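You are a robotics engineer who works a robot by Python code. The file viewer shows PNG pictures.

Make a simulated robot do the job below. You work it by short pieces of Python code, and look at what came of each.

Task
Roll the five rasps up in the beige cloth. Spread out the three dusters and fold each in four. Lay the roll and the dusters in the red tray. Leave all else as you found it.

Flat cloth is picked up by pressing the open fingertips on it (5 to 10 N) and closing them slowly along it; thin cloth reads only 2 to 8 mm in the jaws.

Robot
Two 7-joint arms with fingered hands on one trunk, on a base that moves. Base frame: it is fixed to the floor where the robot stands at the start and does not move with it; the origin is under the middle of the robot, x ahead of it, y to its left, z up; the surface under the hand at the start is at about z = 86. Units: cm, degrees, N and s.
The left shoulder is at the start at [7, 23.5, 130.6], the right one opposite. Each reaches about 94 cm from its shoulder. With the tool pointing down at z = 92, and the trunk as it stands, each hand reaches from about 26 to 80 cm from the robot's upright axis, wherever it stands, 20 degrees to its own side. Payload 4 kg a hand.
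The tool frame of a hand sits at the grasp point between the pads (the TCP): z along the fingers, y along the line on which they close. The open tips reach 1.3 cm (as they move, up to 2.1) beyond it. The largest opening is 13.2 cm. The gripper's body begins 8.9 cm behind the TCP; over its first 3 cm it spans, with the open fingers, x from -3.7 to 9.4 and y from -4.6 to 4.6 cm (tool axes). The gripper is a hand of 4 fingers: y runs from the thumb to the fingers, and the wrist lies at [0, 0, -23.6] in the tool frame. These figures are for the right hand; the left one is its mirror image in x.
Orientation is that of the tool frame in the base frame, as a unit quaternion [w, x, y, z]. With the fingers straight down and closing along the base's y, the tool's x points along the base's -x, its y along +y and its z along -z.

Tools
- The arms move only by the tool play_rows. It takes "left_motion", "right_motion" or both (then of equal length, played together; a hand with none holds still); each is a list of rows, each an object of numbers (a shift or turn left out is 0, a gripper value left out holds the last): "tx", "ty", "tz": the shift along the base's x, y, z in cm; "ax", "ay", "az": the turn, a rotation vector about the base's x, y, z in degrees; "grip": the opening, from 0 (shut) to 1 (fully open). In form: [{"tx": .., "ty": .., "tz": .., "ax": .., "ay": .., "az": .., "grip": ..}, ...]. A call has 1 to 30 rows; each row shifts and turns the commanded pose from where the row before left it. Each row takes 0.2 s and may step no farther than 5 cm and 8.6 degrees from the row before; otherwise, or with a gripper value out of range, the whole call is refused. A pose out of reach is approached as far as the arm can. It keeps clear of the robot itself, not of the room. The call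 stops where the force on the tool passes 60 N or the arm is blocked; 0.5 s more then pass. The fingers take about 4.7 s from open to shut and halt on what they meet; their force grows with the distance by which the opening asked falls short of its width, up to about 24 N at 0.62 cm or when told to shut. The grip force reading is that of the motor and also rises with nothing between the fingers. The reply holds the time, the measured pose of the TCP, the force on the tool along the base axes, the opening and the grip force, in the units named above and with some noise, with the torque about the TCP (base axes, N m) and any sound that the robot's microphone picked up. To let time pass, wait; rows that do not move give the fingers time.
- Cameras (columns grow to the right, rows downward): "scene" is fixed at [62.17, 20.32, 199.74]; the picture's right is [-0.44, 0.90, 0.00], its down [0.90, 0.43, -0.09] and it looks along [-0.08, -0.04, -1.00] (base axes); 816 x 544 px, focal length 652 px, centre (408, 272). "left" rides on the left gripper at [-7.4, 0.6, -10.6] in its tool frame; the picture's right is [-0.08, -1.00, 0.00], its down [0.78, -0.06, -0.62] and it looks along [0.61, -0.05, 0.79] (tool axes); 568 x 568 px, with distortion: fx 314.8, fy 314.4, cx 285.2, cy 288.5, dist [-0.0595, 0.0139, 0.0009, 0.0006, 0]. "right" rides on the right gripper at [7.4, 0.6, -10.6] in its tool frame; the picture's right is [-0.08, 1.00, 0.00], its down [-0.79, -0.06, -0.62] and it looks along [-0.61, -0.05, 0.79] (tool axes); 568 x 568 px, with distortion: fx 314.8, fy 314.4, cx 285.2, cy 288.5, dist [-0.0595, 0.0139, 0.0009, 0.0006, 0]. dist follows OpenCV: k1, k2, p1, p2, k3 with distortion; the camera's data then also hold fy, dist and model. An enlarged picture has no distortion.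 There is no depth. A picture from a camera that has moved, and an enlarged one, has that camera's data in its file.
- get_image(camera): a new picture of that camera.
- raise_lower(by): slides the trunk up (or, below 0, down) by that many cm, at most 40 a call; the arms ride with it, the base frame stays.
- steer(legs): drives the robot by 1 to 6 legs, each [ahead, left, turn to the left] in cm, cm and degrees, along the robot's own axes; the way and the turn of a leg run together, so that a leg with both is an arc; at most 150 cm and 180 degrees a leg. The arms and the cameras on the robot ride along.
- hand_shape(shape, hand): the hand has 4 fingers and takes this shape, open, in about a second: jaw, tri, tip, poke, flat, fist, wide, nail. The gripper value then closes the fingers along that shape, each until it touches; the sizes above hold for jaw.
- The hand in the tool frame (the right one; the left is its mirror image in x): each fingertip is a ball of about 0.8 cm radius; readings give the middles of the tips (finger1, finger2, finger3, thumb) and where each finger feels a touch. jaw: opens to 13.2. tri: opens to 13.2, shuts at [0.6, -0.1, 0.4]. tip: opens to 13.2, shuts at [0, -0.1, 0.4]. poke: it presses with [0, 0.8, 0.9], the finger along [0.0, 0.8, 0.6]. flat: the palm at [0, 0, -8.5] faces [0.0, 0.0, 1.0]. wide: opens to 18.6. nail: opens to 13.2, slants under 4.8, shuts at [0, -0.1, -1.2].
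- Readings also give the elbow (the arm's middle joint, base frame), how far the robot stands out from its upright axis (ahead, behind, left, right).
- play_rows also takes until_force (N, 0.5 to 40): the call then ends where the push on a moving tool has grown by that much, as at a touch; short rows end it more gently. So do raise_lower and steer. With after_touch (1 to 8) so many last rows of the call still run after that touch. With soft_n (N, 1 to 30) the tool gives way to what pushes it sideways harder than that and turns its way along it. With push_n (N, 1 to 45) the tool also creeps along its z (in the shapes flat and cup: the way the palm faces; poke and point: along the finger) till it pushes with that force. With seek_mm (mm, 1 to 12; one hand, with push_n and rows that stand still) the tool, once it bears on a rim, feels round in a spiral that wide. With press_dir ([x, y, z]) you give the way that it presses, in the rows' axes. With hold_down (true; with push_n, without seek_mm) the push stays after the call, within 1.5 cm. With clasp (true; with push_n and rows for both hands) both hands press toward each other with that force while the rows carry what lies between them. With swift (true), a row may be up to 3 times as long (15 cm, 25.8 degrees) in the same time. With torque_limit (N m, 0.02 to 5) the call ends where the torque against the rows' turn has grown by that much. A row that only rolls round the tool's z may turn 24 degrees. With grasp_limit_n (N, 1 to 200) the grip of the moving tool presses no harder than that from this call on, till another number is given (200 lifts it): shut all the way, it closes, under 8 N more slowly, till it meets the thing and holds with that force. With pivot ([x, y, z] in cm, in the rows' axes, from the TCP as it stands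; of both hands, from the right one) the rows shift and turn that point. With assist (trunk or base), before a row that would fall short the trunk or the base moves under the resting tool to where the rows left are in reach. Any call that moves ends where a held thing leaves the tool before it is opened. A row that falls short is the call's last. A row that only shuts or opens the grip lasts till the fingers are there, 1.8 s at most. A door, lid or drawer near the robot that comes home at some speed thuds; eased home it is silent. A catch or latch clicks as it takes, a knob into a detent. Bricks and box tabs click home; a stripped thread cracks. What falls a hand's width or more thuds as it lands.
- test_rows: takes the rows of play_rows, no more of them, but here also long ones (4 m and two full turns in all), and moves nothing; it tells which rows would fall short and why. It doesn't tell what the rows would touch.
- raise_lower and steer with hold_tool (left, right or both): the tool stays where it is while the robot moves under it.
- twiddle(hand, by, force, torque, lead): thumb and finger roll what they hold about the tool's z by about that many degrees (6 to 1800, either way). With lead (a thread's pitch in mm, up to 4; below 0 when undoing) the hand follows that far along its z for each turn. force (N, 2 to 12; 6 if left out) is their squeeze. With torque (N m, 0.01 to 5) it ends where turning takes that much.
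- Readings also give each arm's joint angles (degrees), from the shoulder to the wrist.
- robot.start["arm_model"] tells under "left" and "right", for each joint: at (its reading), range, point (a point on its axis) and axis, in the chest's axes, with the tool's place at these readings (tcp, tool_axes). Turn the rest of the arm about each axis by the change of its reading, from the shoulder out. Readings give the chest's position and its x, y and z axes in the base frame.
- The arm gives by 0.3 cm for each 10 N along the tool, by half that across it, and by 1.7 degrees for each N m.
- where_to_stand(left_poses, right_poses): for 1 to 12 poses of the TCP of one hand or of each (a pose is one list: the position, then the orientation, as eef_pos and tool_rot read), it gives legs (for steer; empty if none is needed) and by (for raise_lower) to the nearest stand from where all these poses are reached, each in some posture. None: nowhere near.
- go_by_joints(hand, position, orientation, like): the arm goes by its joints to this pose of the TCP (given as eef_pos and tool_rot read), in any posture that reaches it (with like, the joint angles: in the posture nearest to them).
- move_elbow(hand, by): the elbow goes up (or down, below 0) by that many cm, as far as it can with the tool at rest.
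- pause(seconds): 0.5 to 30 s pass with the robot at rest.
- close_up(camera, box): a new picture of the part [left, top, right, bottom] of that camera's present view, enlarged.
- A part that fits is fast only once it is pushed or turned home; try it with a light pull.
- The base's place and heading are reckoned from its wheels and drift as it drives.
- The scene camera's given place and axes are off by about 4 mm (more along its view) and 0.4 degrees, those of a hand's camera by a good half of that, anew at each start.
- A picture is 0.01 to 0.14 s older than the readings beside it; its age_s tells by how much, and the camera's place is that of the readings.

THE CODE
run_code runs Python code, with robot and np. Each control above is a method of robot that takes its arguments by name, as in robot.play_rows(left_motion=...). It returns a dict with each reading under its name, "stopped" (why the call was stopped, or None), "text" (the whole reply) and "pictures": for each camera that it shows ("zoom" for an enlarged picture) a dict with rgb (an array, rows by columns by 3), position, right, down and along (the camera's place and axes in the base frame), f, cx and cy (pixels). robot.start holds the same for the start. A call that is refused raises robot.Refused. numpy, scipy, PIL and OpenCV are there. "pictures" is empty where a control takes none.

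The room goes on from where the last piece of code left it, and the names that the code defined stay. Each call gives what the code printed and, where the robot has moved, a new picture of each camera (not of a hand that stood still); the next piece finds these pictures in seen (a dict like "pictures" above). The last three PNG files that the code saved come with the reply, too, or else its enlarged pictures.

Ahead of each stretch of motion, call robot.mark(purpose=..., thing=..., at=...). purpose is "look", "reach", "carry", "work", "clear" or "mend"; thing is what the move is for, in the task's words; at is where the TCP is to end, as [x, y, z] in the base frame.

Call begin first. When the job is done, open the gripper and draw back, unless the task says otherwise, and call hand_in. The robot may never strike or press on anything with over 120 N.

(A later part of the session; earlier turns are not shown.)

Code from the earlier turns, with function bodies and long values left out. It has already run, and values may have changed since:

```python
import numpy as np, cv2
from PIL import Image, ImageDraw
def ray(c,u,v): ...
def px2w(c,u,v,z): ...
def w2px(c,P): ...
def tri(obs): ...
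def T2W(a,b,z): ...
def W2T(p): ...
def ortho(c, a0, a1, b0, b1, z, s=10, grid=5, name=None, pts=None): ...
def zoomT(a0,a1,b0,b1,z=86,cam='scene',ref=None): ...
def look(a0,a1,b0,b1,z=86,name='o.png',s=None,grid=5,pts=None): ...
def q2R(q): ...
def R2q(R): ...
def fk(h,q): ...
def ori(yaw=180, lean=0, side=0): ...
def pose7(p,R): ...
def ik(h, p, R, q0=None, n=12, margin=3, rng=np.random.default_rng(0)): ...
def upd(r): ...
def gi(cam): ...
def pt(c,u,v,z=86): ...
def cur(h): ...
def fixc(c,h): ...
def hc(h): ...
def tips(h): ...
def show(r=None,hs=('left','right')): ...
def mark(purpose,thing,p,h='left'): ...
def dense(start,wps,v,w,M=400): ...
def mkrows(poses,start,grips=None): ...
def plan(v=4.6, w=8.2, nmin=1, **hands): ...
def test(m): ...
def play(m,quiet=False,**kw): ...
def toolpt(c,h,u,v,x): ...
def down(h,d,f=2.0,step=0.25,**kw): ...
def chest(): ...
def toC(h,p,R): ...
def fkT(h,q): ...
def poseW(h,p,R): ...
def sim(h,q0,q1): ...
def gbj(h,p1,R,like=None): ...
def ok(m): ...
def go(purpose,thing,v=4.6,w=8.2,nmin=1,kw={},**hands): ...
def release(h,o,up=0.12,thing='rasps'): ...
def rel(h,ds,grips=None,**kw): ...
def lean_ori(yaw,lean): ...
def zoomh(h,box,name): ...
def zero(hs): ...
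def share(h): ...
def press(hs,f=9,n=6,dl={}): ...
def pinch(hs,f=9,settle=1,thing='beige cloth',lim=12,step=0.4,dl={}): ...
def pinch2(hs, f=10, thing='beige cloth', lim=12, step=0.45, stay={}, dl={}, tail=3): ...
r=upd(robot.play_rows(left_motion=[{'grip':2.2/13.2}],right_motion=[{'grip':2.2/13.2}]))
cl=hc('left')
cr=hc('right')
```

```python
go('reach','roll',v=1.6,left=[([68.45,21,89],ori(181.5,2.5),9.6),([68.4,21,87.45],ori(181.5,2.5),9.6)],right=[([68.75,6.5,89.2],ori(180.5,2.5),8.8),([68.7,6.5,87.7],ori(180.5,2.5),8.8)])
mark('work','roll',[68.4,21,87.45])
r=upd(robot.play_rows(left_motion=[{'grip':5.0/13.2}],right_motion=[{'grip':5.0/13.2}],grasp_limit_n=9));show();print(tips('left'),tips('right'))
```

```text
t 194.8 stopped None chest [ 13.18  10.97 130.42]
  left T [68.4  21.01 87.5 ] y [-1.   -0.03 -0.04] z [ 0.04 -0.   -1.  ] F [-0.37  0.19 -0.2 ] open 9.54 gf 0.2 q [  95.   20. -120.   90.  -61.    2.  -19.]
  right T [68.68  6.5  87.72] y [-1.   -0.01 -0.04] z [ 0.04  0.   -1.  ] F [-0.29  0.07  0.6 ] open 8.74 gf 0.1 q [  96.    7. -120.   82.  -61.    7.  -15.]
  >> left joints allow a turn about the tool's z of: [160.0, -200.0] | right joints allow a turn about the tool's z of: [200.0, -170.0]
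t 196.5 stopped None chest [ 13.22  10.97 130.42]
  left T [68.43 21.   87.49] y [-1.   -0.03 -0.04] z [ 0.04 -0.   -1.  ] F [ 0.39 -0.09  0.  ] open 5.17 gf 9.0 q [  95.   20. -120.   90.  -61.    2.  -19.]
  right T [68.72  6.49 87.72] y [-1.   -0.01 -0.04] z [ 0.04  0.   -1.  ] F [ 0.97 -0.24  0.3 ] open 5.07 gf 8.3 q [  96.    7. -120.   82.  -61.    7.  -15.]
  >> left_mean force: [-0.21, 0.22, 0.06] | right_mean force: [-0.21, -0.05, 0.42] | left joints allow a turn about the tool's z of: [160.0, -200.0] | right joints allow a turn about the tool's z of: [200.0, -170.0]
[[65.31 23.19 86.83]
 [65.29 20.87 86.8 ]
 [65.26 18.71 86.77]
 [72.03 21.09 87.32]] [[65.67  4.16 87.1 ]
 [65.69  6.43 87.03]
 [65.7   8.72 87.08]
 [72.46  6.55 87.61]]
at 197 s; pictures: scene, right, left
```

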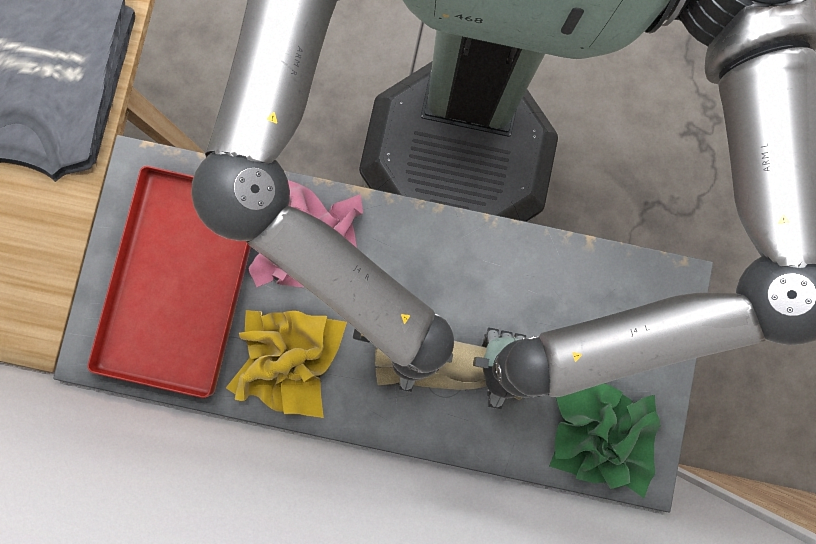

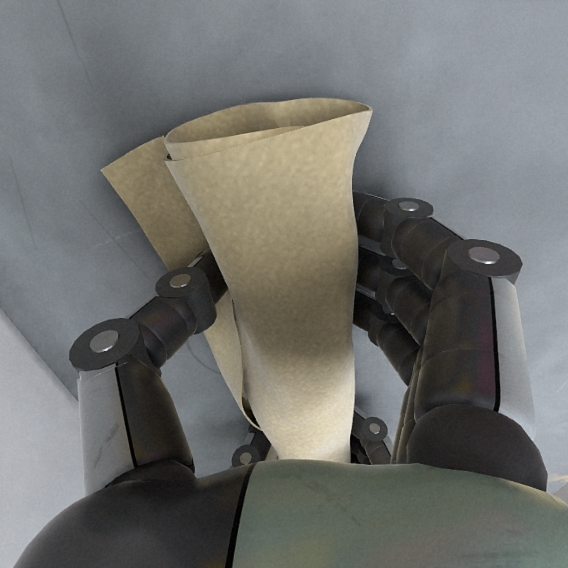

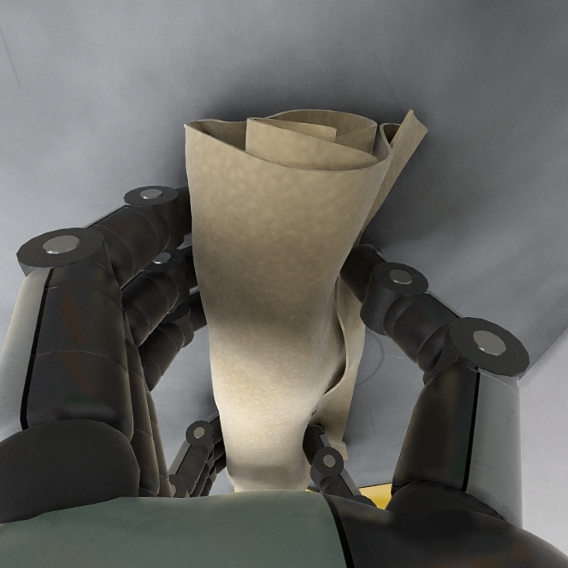

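```python
r=upd(robot.play_rows(left_motion=[{'grip':4.0/13.2}],right_motion=[{'grip':4.0/13.2}],grasp_limit_n=10));show()
pl,_=cur('left');pr,_=cur('right')
go('work','roll',v=1.0,left=[(pl+[0,0,1.5],None),(pl+[1.0,0,6.0],None)],right=[(pr+[0,0,1.5],None),(pr+[1.0,0,6.0],None)])
c,_=look(58,84,-4,34,z=92,name='c.png',grid=2)
zoomh('right',[60,60,420,420],'a.png');zoomh('left',[140,60,500,420],'b.png');
```

```text
t 197.9 stopped None chest [ 13.21  10.97 130.42]
  left T [68.43 21.01 87.5 ] y [-1.   -0.03 -0.04] z [ 0.04 -0.   -1.  ] F [0.05 0.19 0.4 ] open 4.01 gf 0.0 q [  95.   20. -120.   90.  -61.    2.  -19.]
  right T [68.72  6.49 87.74] y [-1.   -0.01 -0.04] z [ 0.04  0.   -1.  ] F [0.56 0.17 1.3 ] open 4.01 gf 0.0 q [  96.    7. -120.   82.  -61.    7.  -15.]
  >> left_mean force: [-0.01, 0.26, 0.22] | right_mean force: [0.32, 0.07, 0.94] | left joints allow a turn about the tool's z of: [160.0, -200.0] | right joints allow a turn about the tool's z of: [200.0, -170.0]
t 200.2 stopped None chest [ 13.19  10.98 130.42]
  left T [69.36 21.04 93.55] y [-1.   -0.03 -0.04] z [ 0.04 -0.   -1.  ] F [-0.24  0.26 -0.3 ] open 4.13 gf 0.0 q [ 101.   22. -116.   92.  -66.    7.  -18.]
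  right T [69.7   6.56 93.72] y [-1.   -0.01 -0.04] z [ 0.04  0.   -1.  ] F [-0.24  0.26  0.5 ] open 4.1 gf 0.0 q [ 101.    8. -117.   83.  -65.   11.  -15.]
  >> left joints allow a turn about the tool's z of: [160.0, -190.0] | right joints allow a turn about the tool's z of: [190.0, -170.0]
at 200 s; pictures: scene, right, left, c.png, a.png, b.png
```

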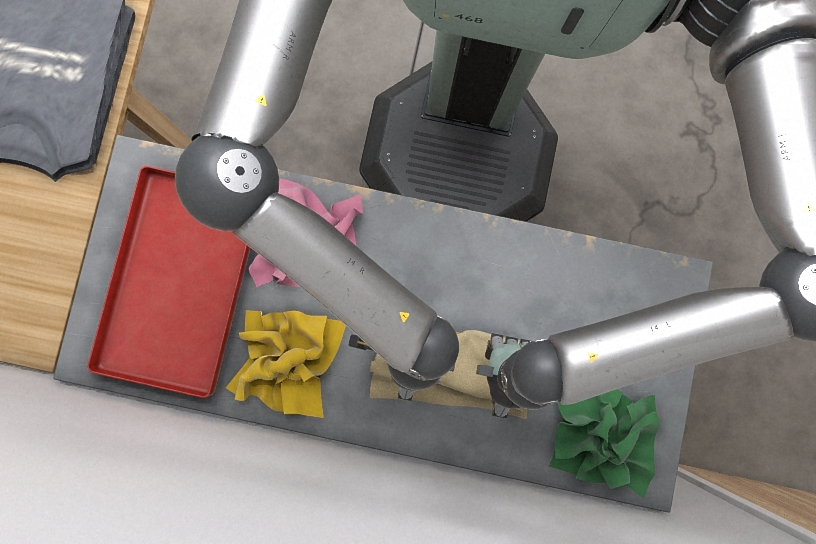

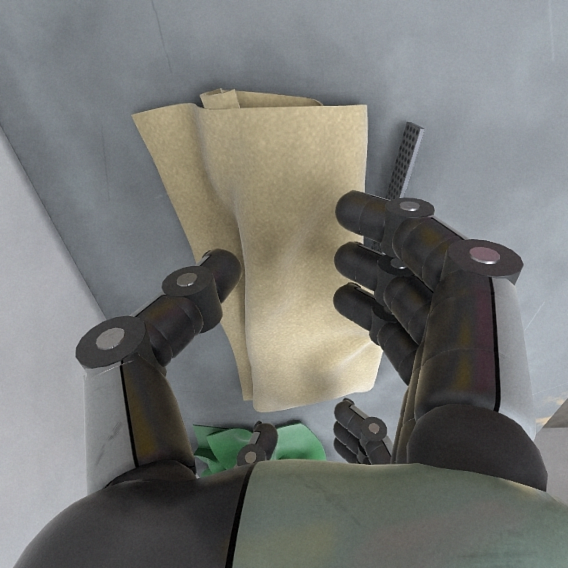

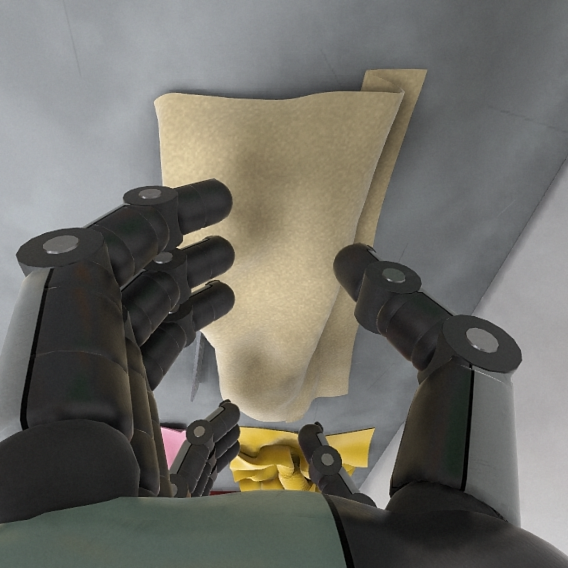

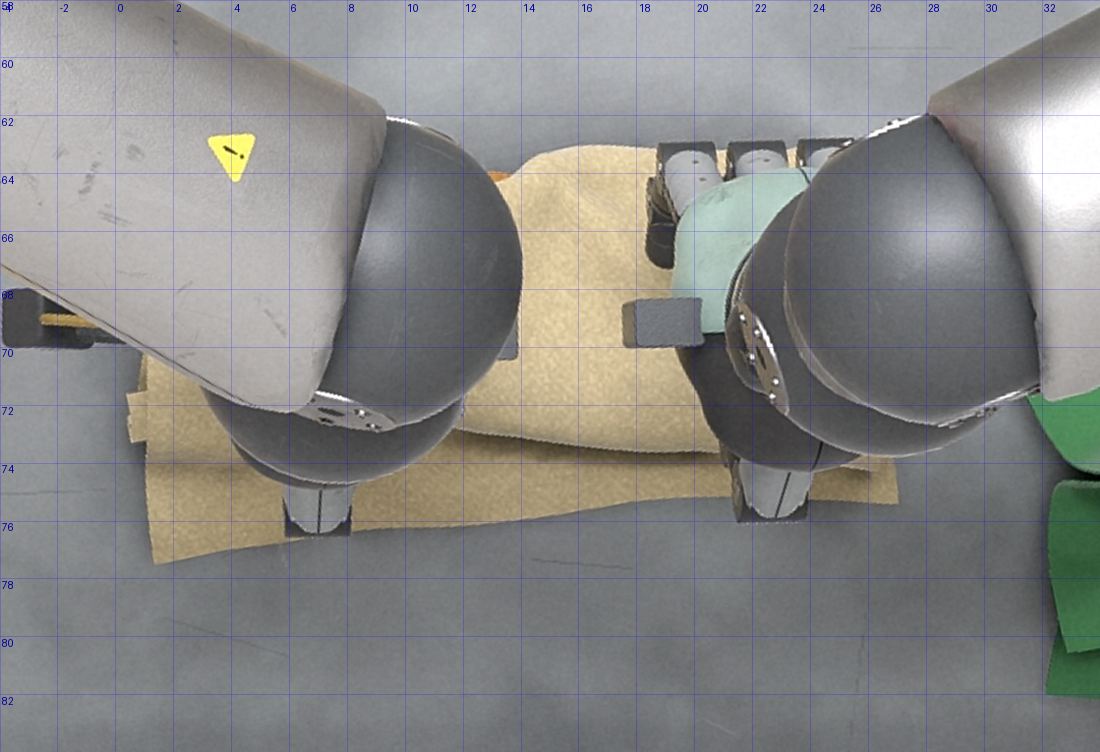

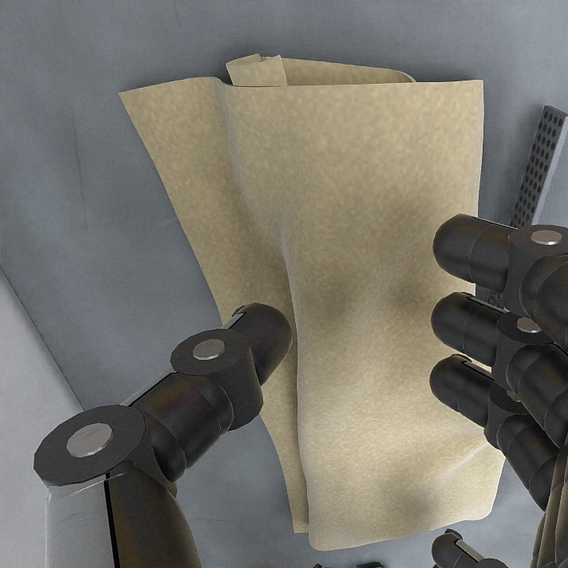

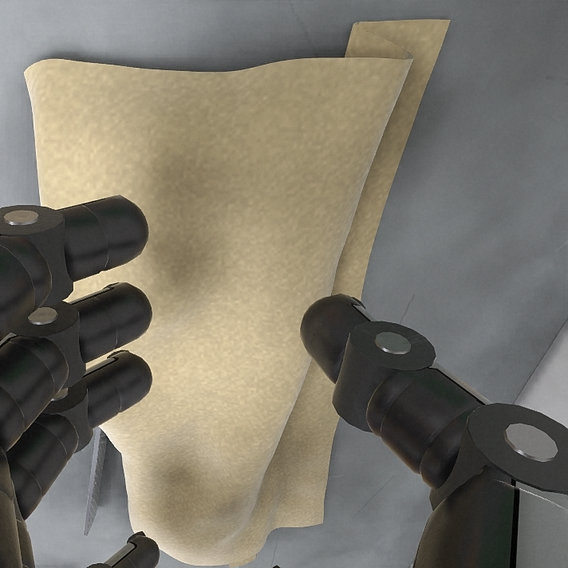

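```python
zoomh('right',[310,90,460,400],'a.png')
go('look','roll',v=4,left=[([64,33,97],ori(180,0),3.5)],right=[([62,-7,97],ori(180,0),3.5)])
c,_=look(56,84,-4,32,z=87,name='c.png',grid=2)
z=zoomh('right',[120,200,440,520],'b.png')
```

```text
t 202.0 stopped None chest [ 13.17  10.94 130.45]
  left T [64.1  32.98 96.94] y [-1. -0.  0.] z [-0.  0. -1.] F [-0.32 -0.03 -0.1 ] open 3.42 gf 0.3 q [ 108.   41. -119.  107.  -70.    8.  -26.]
  right T [61.94 -7.12 96.92] y [-1.  0. -0.] z [ 0. -0. -1.] F [0.05 0.19 0.3 ] open 3.54 gf 0.1 q [ 109.   33. -119.  111.  -68.    8.  -14.]
  >> left joints allow a turn about the tool's z of: [150.0, -200.0] | right joints allow a turn about the tool's z of: [190.0, -160.0]
at 202 s; pictures: scene, right, left, a.png, c.png, b.png
```

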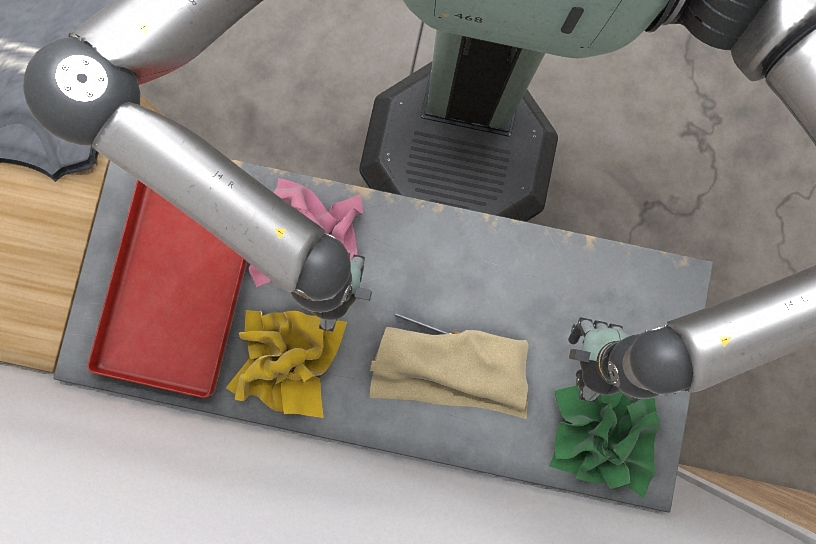

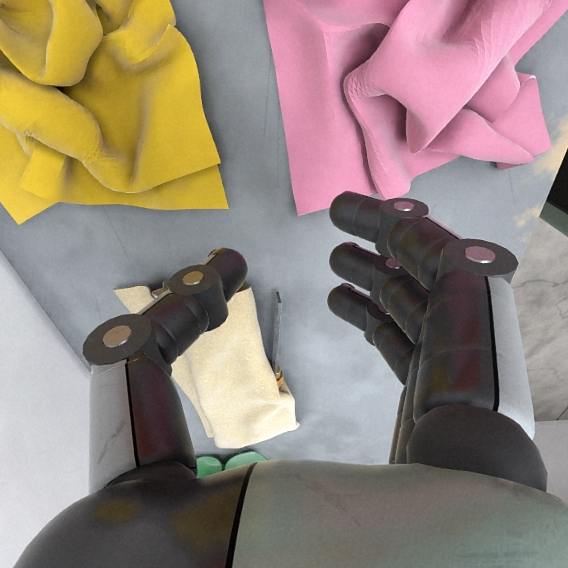

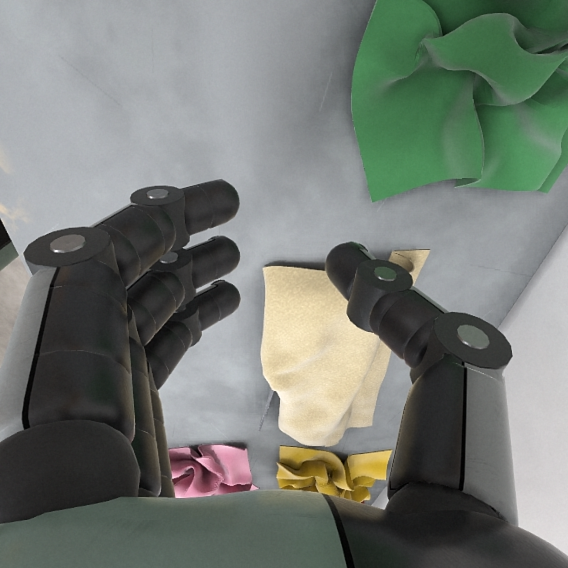

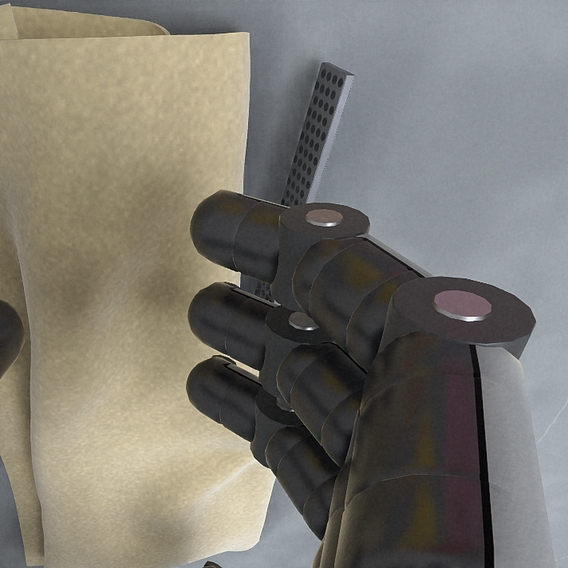

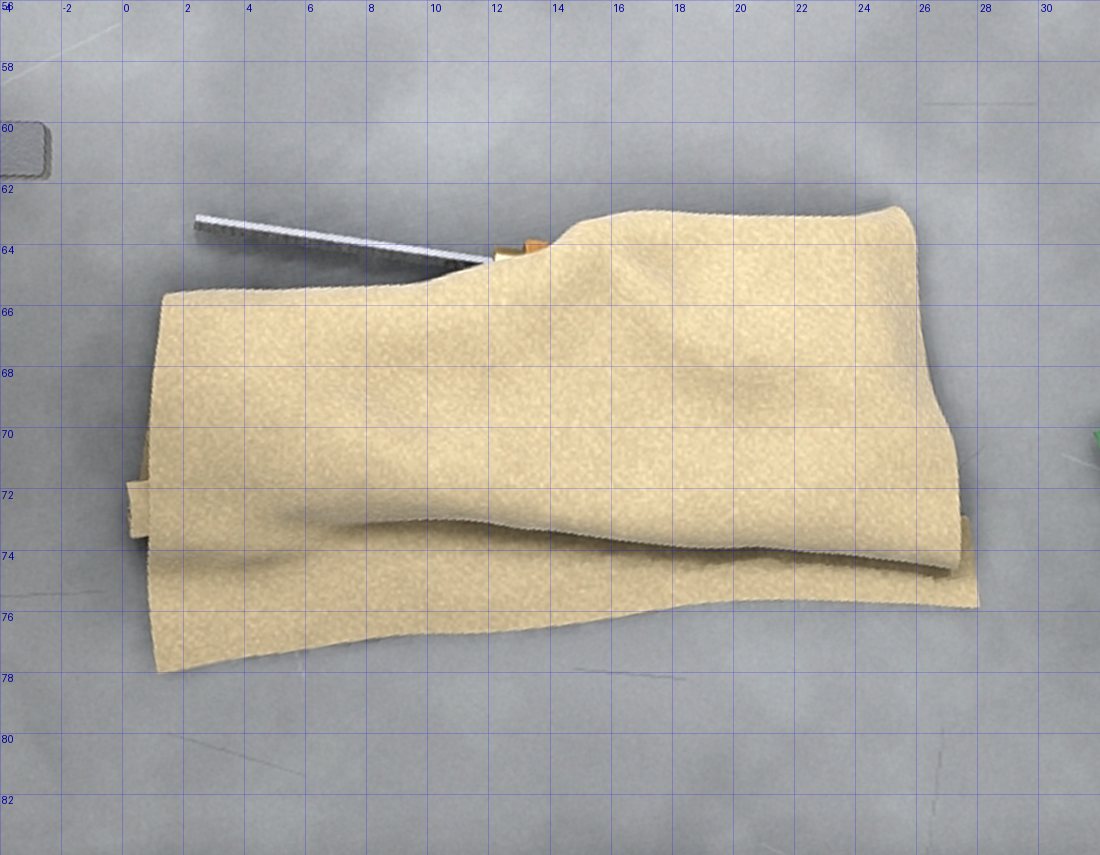

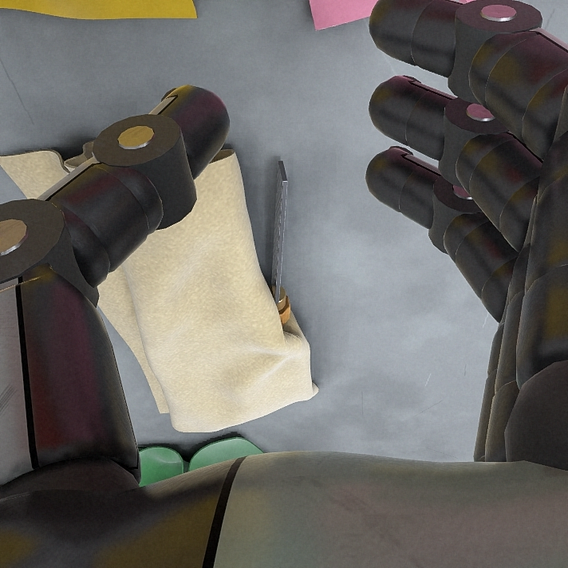

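```python
go('mend','rasps',v=2.5,right=[([62.6,2,93],None,1.9),([62.95,5.3,90],lean_ori(171.7,8),1.9)])
cr=hc('right');ortho(cr,56,76,-2,20,87.0,s=35,grid=1,name='a.png');print(tips('right'))
zoomh('right',[200,150,400,450],'b.png');
```

```text
t 204.2 stopped None chest [ 13.11  11.04 130.43]
  right T [62.88  5.42 89.98] y [-0.98  0.14 -0.14] z [ 0.14 -0.02 -0.99] F [-0.46 -0.2   0.5 ] open 2.01 gf 0.1 q [  98.   12. -117.  102.  -64.   -5.    7.]
  >> right joints allow a turn about the tool's z of: [170.0, -190.0]
[[60.82  3.37 89.26]
 [61.22  5.65 89.26]
 [61.54  7.88 89.19]
 [64.78  5.16 89.95]]
at 204 s; pictures: scene, right, a.png, b.png
```

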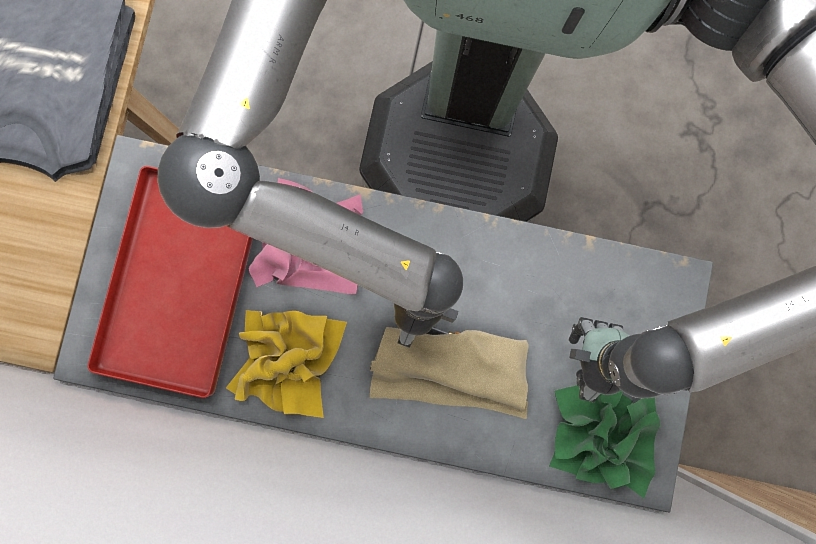

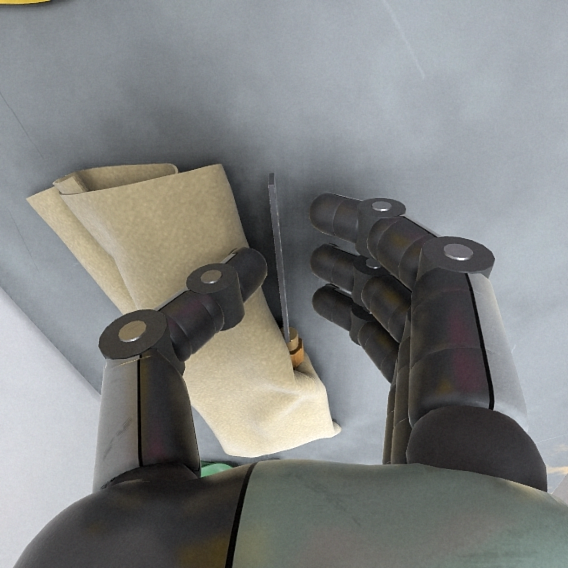

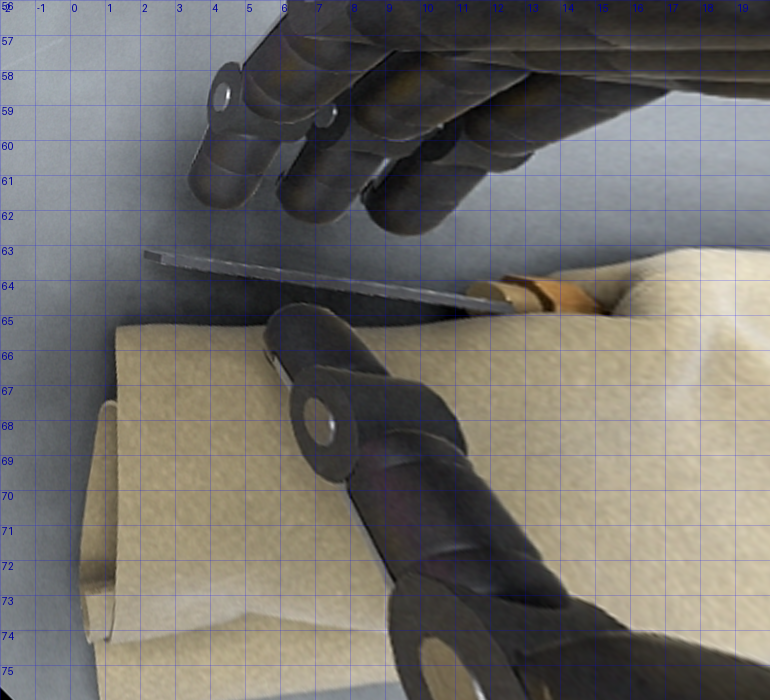

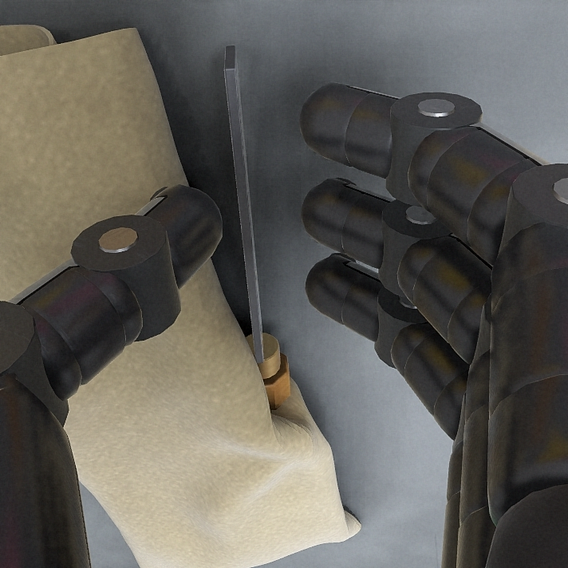

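```python
go('mend','rasps',v=1.2,right=[([63.15,5.3,88.6],None),([63.15,5.3,87.7],None)],kw=dict(until_force=3))
rel('right',[[0.15,0,0],[0.2,0,0],[0,0,0]],[0,0,0],grasp_limit_n=14);print(tips('right'))
u=np.array([-np.sin(np.radians(8.3)),-np.cos(np.radians(8.3)),0])
mark('mend','rasps',cur('right')[0]+u*4,'right')
rel('right',[u*0.4+[0,0,0.1],u*0.8+[0,0,0.1],u*1.0,u*1.0,u*0.8],until_force=6)
c,_=look(56,84,-8,32,z=87,name='c.png',grid=2)
```

```text
t 205.6 stopped None chest [ 13.12  11.06 130.43]
  right T [63.21  5.23 87.76] y [-0.98  0.14 -0.14] z [ 0.14 -0.02 -0.99] F [-0.46  0.21  0.7 ] open 2.01 gf 0.0 q [  96.   12. -118.   99.  -63.   -7.    5.]
  >> right joints allow a turn about the tool's z of: [170.0, -190.0]
t 206.6 stopped None chest [ 13.12  11.05 130.43]
  right T [63.51  5.31 87.7 ] y [-0.98  0.14 -0.14] z [ 0.14 -0.02 -0.99] F [-0.63  0.36  0.5 ] open 0.0 gf 1.2 q [  96.   12. -118.   99.  -63.   -6.    5.]
  >> right_touch: [[2.27, 0.24, 0.2], [-0.03, 0.3, 0.13], [-2.32, 0.27, 0.2], [-0.07, -0.58, 0.9]] | right joints allow a turn about the tool's z of: [170.0, -190.0]
[[62.44  3.2  87.01]
 [62.75  5.37 87.05]
 [63.19  7.71 87.05]
 [64.75  5.13 87.47]]
t 208.8 stopped None chest [ 13.12  11.02 130.47]
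  right T [62.92  1.29 87.94] y [-0.98  0.14 -0.14] z [ 0.14 -0.02 -0.99] F [-0.18  0.97 -0.2 ] open 0.0 gf 13.8 q [  98.   18. -121.  104.  -61.   -8.    3.]
  >> right_touch: [[2.38, 0.04, 0.37], [0.04, 0.01, 0.5], [-2.31, -0.04, 0.45], [-0.05, -0.25, 0.28]] | right joints allow a turn about the tool's z of: [170.0, -180.0]
at 209 s; pictures: scene, right, c.png
```

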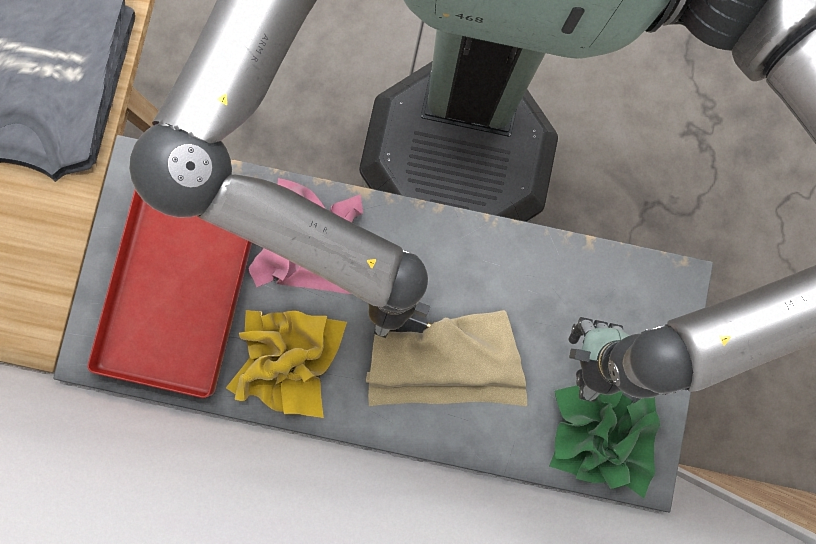

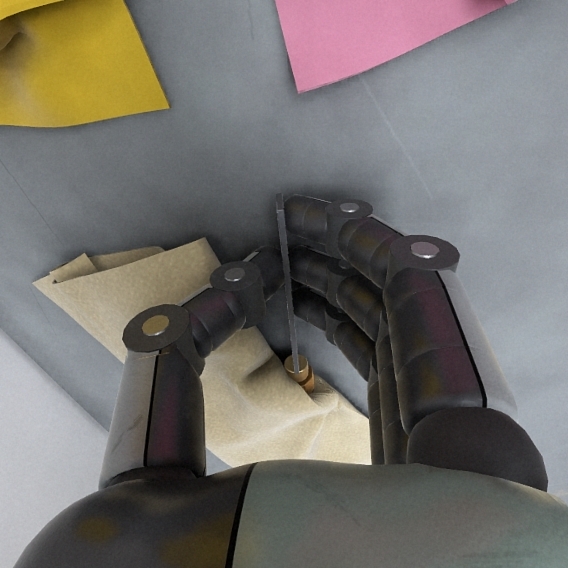

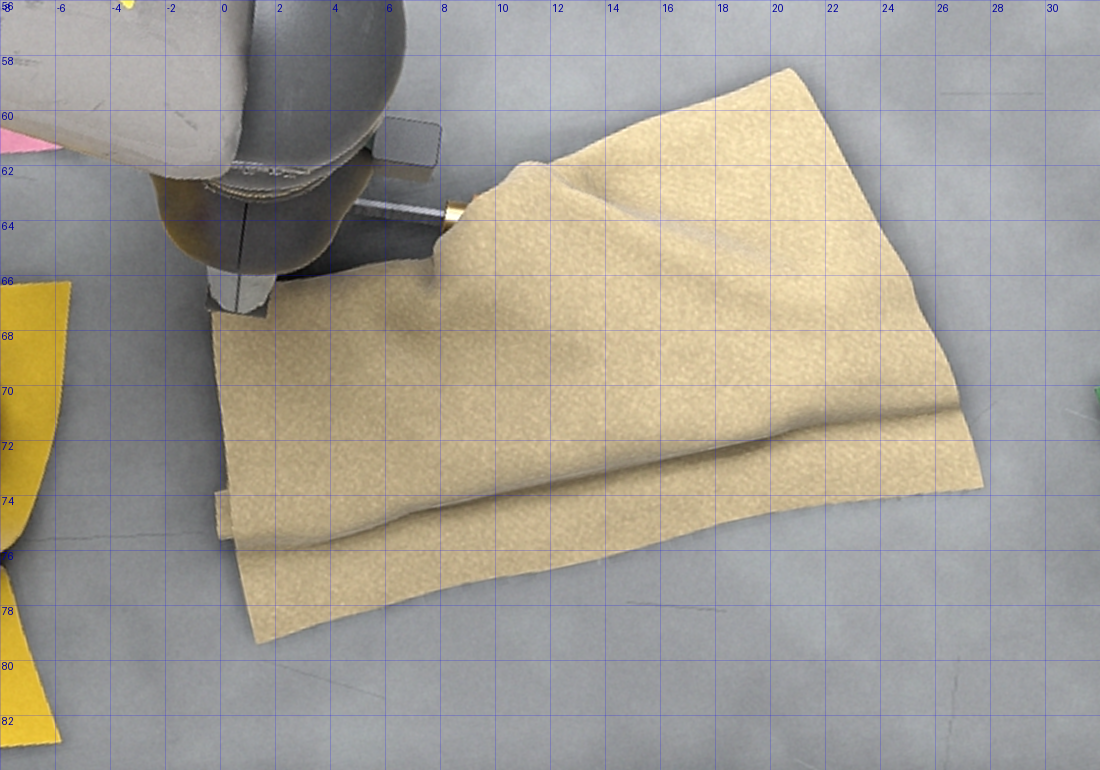

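```python
mark('mend','rasps',cur('right')[0]-u*5.5,'right')
rel('right',[-u*0.5,-u*1.0,-u*1.0,-u*1.0,-u*1.0,-u*0.7,-u*0.3],until_force=5)
c,_=look(56,84,-8,32,z=87,name='c.png',grid=2);zoomh('right',[200,250,400,450],'b.png');
```

```text
t 211.7 stopped None chest [ 13.12  11.04 130.47]
  right T [63.78  6.71 87.94] y [-0.98  0.14 -0.14] z [ 0.14 -0.03 -0.99] F [-0.74 -0.95  0.4 ] open 0.0 gf 14.4 q [  96.    9. -118.   97.  -63.   -6.    5.]
  >> right_touch: [[2.32, 0.04, 0.55], [-0.04, 0.0, 0.47], [-2.31, 0.0, 0.55], [-0.01, -0.21, 0.46]] | right joints allow a turn about the tool's z of: [170.0, -190.0]
at 212 s; pictures: scene, right, c.png, b.png
```

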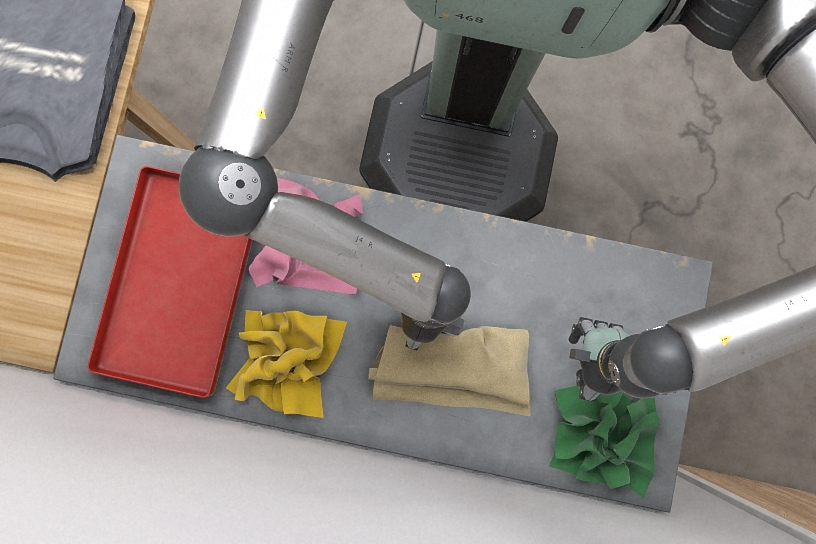

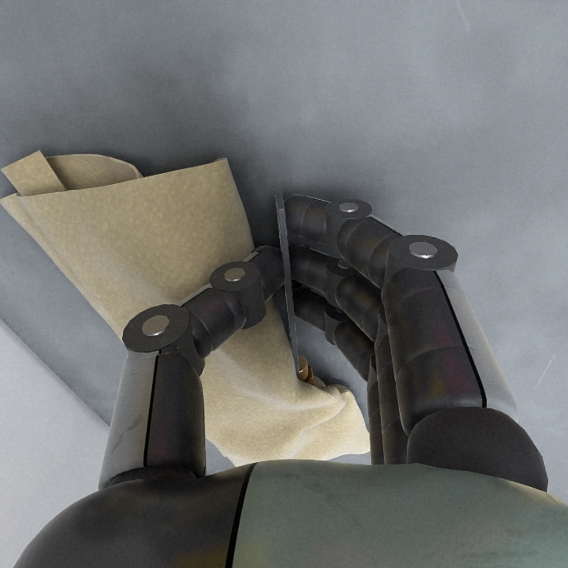

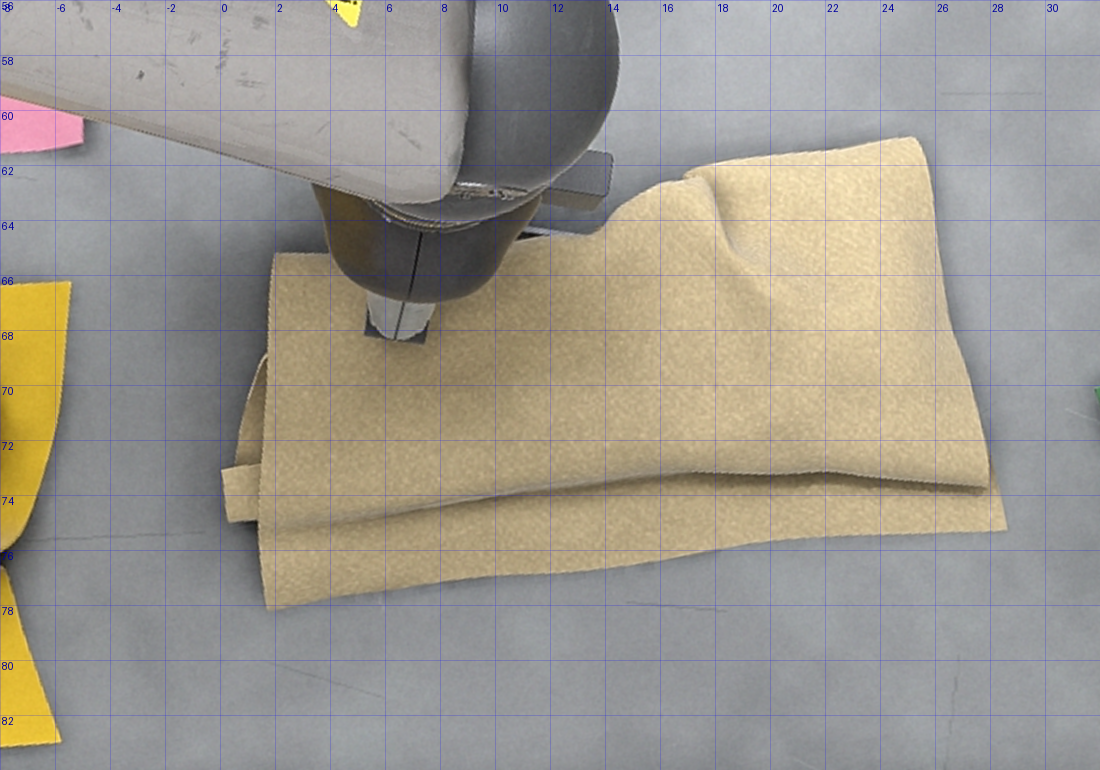

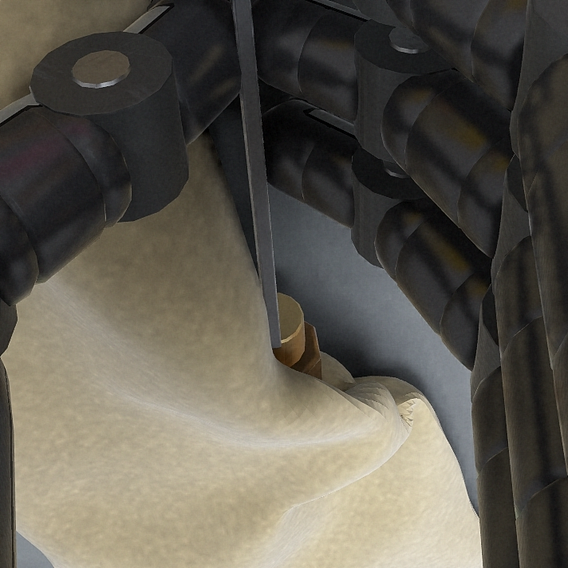

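```python
show()
```

```text
t 211.7 stopped None chest [ 13.12  11.04 130.47]
  left T [64.03 33.   96.93] y [-1. -0.  0.] z [-0.  0. -1.] F [-0.07  0.12 -0.2 ] open 3.42 gf 0.1 q [ 109.   41. -120.  108.  -69.    8.  -26.]
  right T [63.78  6.71 87.94] y [-0.98  0.14 -0.14] z [ 0.14 -0.03 -0.99] F [-0.74 -0.95  0.4 ] open 0.0 gf 14.4 q [  96.    9. -118.   97.  -63.   -6.    5.]
  >> right_touch: [[2.32, 0.04, 0.55], [-0.04, 0.0, 0.47], [-2.31, 0.0, 0.55], [-0.01, -0.21, 0.46]] | right joints allow a turn about the tool's z of: [170.0, -190.0]
at 212 s; pictures: none, as the robot has not moved
```

```python
c,_=look(52,86,-8,38,z=87,name='o.png')
l=hc('left');Image.fromarray(l['rgb']).resize((900,900),Image.LANCZOS).save('l.png')
r_=hc('right');Image.fromarray(r_['rgb']).resize((900,900),Image.LANCZOS).save('r.png')
```

```text
at 212 s; pictures: o.png, l.png, r.png
```

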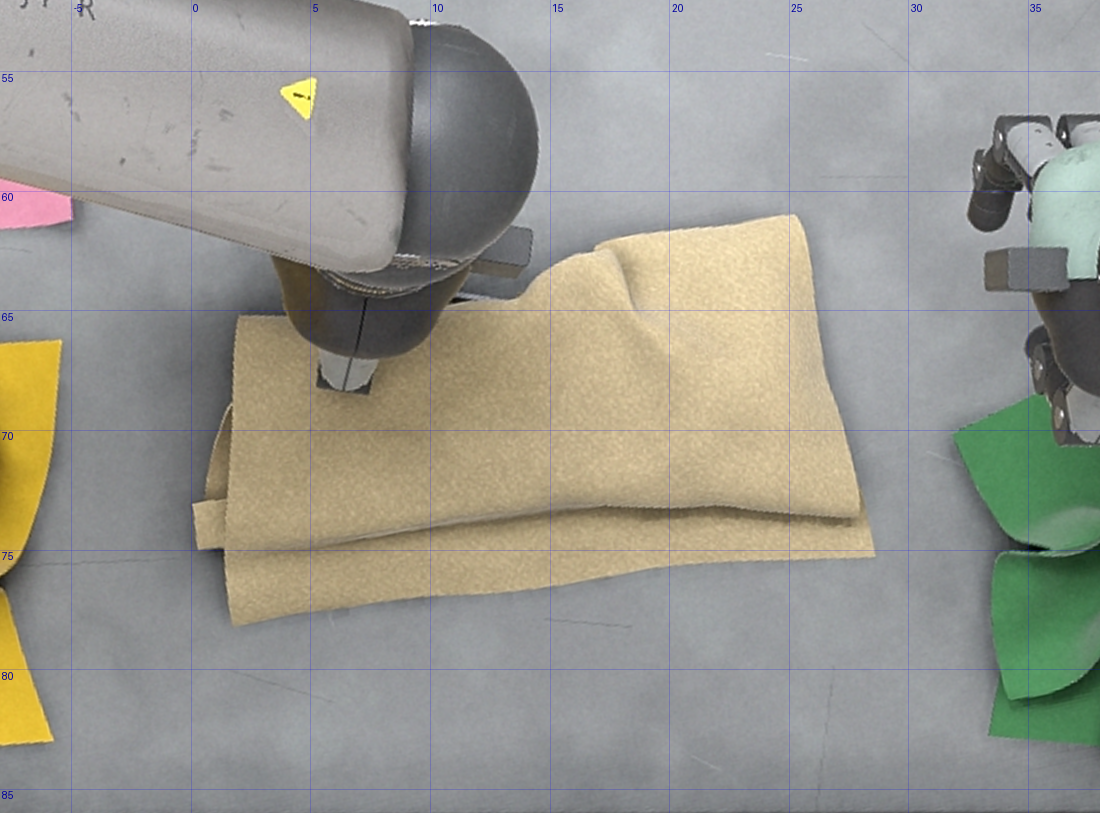

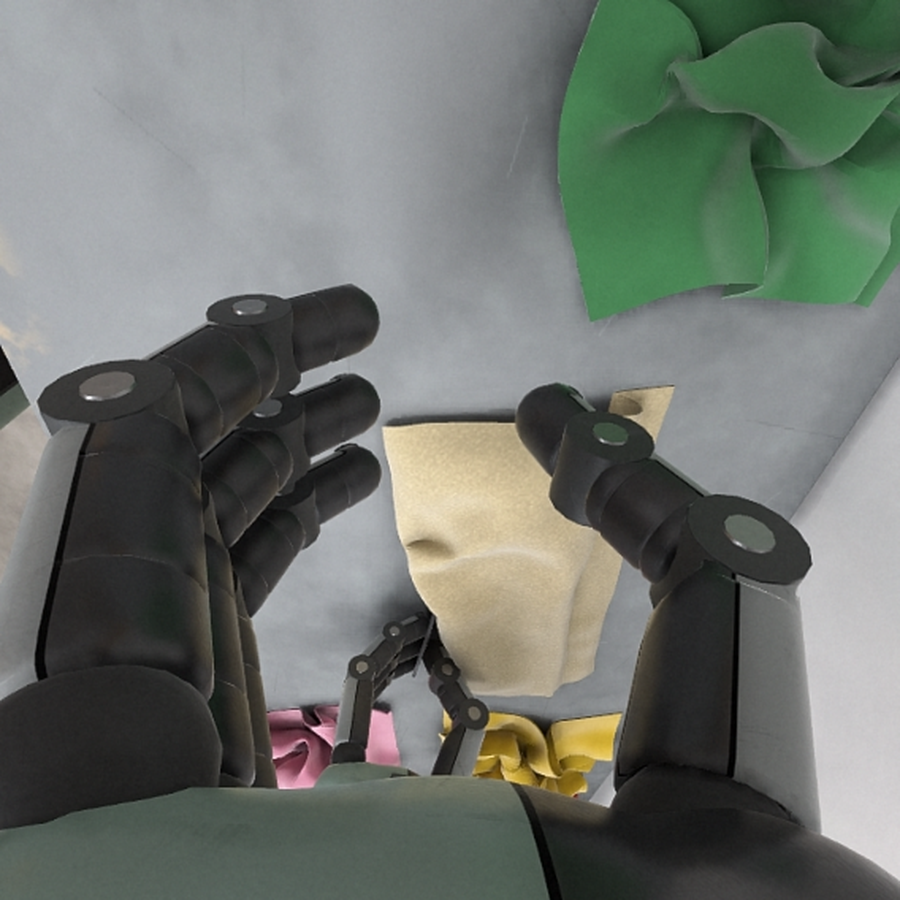

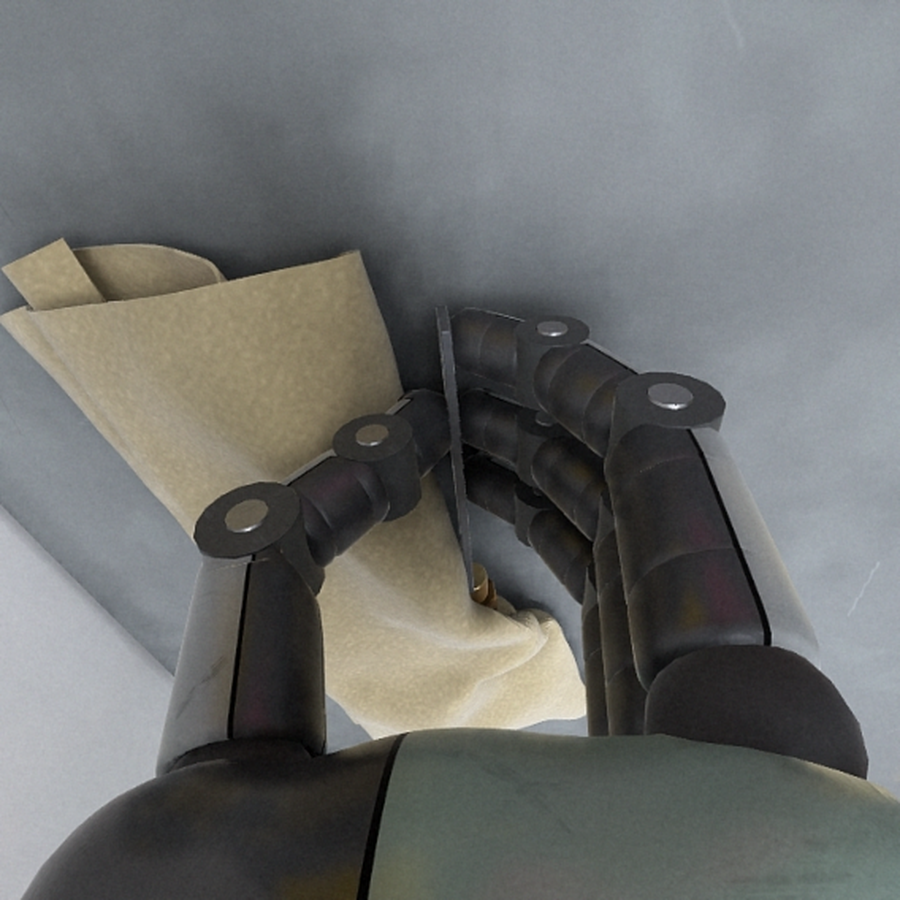

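```python
mark('mend','rasp',[63.4,6.5,97],'right')
r=rel('right',[[-0.3,0,0],[-0.3,0,0],[0,0,0.6],[0,0,1.5],[0,0,2.5],[0,0,2.5],[0,0,2.0]],[1.3]*7)
mark('mend','beige cloth',cur('right')[0],'right')
for h in ['right','left']:
    r=upd(robot.hand_shape(shape='tip',hand=h));print(h,r[h+'_fingertips'],r[h+'_opening'])
show()
c,_=look(52,86,-8,38,z=87,name='o.png')
```

```text
t 213.6 stopped None chest [ 13.1   11.04 130.38]
  right T [63.17  6.8  97.06] y [-0.98  0.14 -0.14] z [ 0.14 -0.02 -0.99] F [0.14 0.17 0.4 ] open 1.28 gf 0.0 q [ 105.   12. -112.  104.  -70.    2.    9.]
  >> right joints allow a turn about the tool's z of: [160.0, -190.0]
right [[2.3, 9.81, -0.77], [0.09, 7.3, 0.59], [-2.34, 9.98, -0.88], [-0.01, -7.32, 0.54]] 13.19
left [[-2.34, 9.86, -0.86], [0.07, 7.19, 0.54], [2.3, 9.71, -0.75], [0.01, -7.2, 0.43]] 13.19
t 215.4 stopped None chest [ 13.12  11.05 130.38]
  left T [64.03 33.01 96.93] y [-1. -0.  0.] z [-0.  0. -1.] F [-0.29  0.07 -0.1 ] open 13.19 gf 0.1 q [ 109.   41. -120.  108.  -69.    8.  -26.]
  right T [63.18  6.79 97.02] y [-0.98  0.14 -0.14] z [ 0.14 -0.02 -0.99] F [-0.07  0.12  0.3 ] open 13.19 gf 0.2 q [ 105.   12. -112.  104.  -70.    2.    9.]
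at 215 s; pictures: scene, right, left, o.png
```

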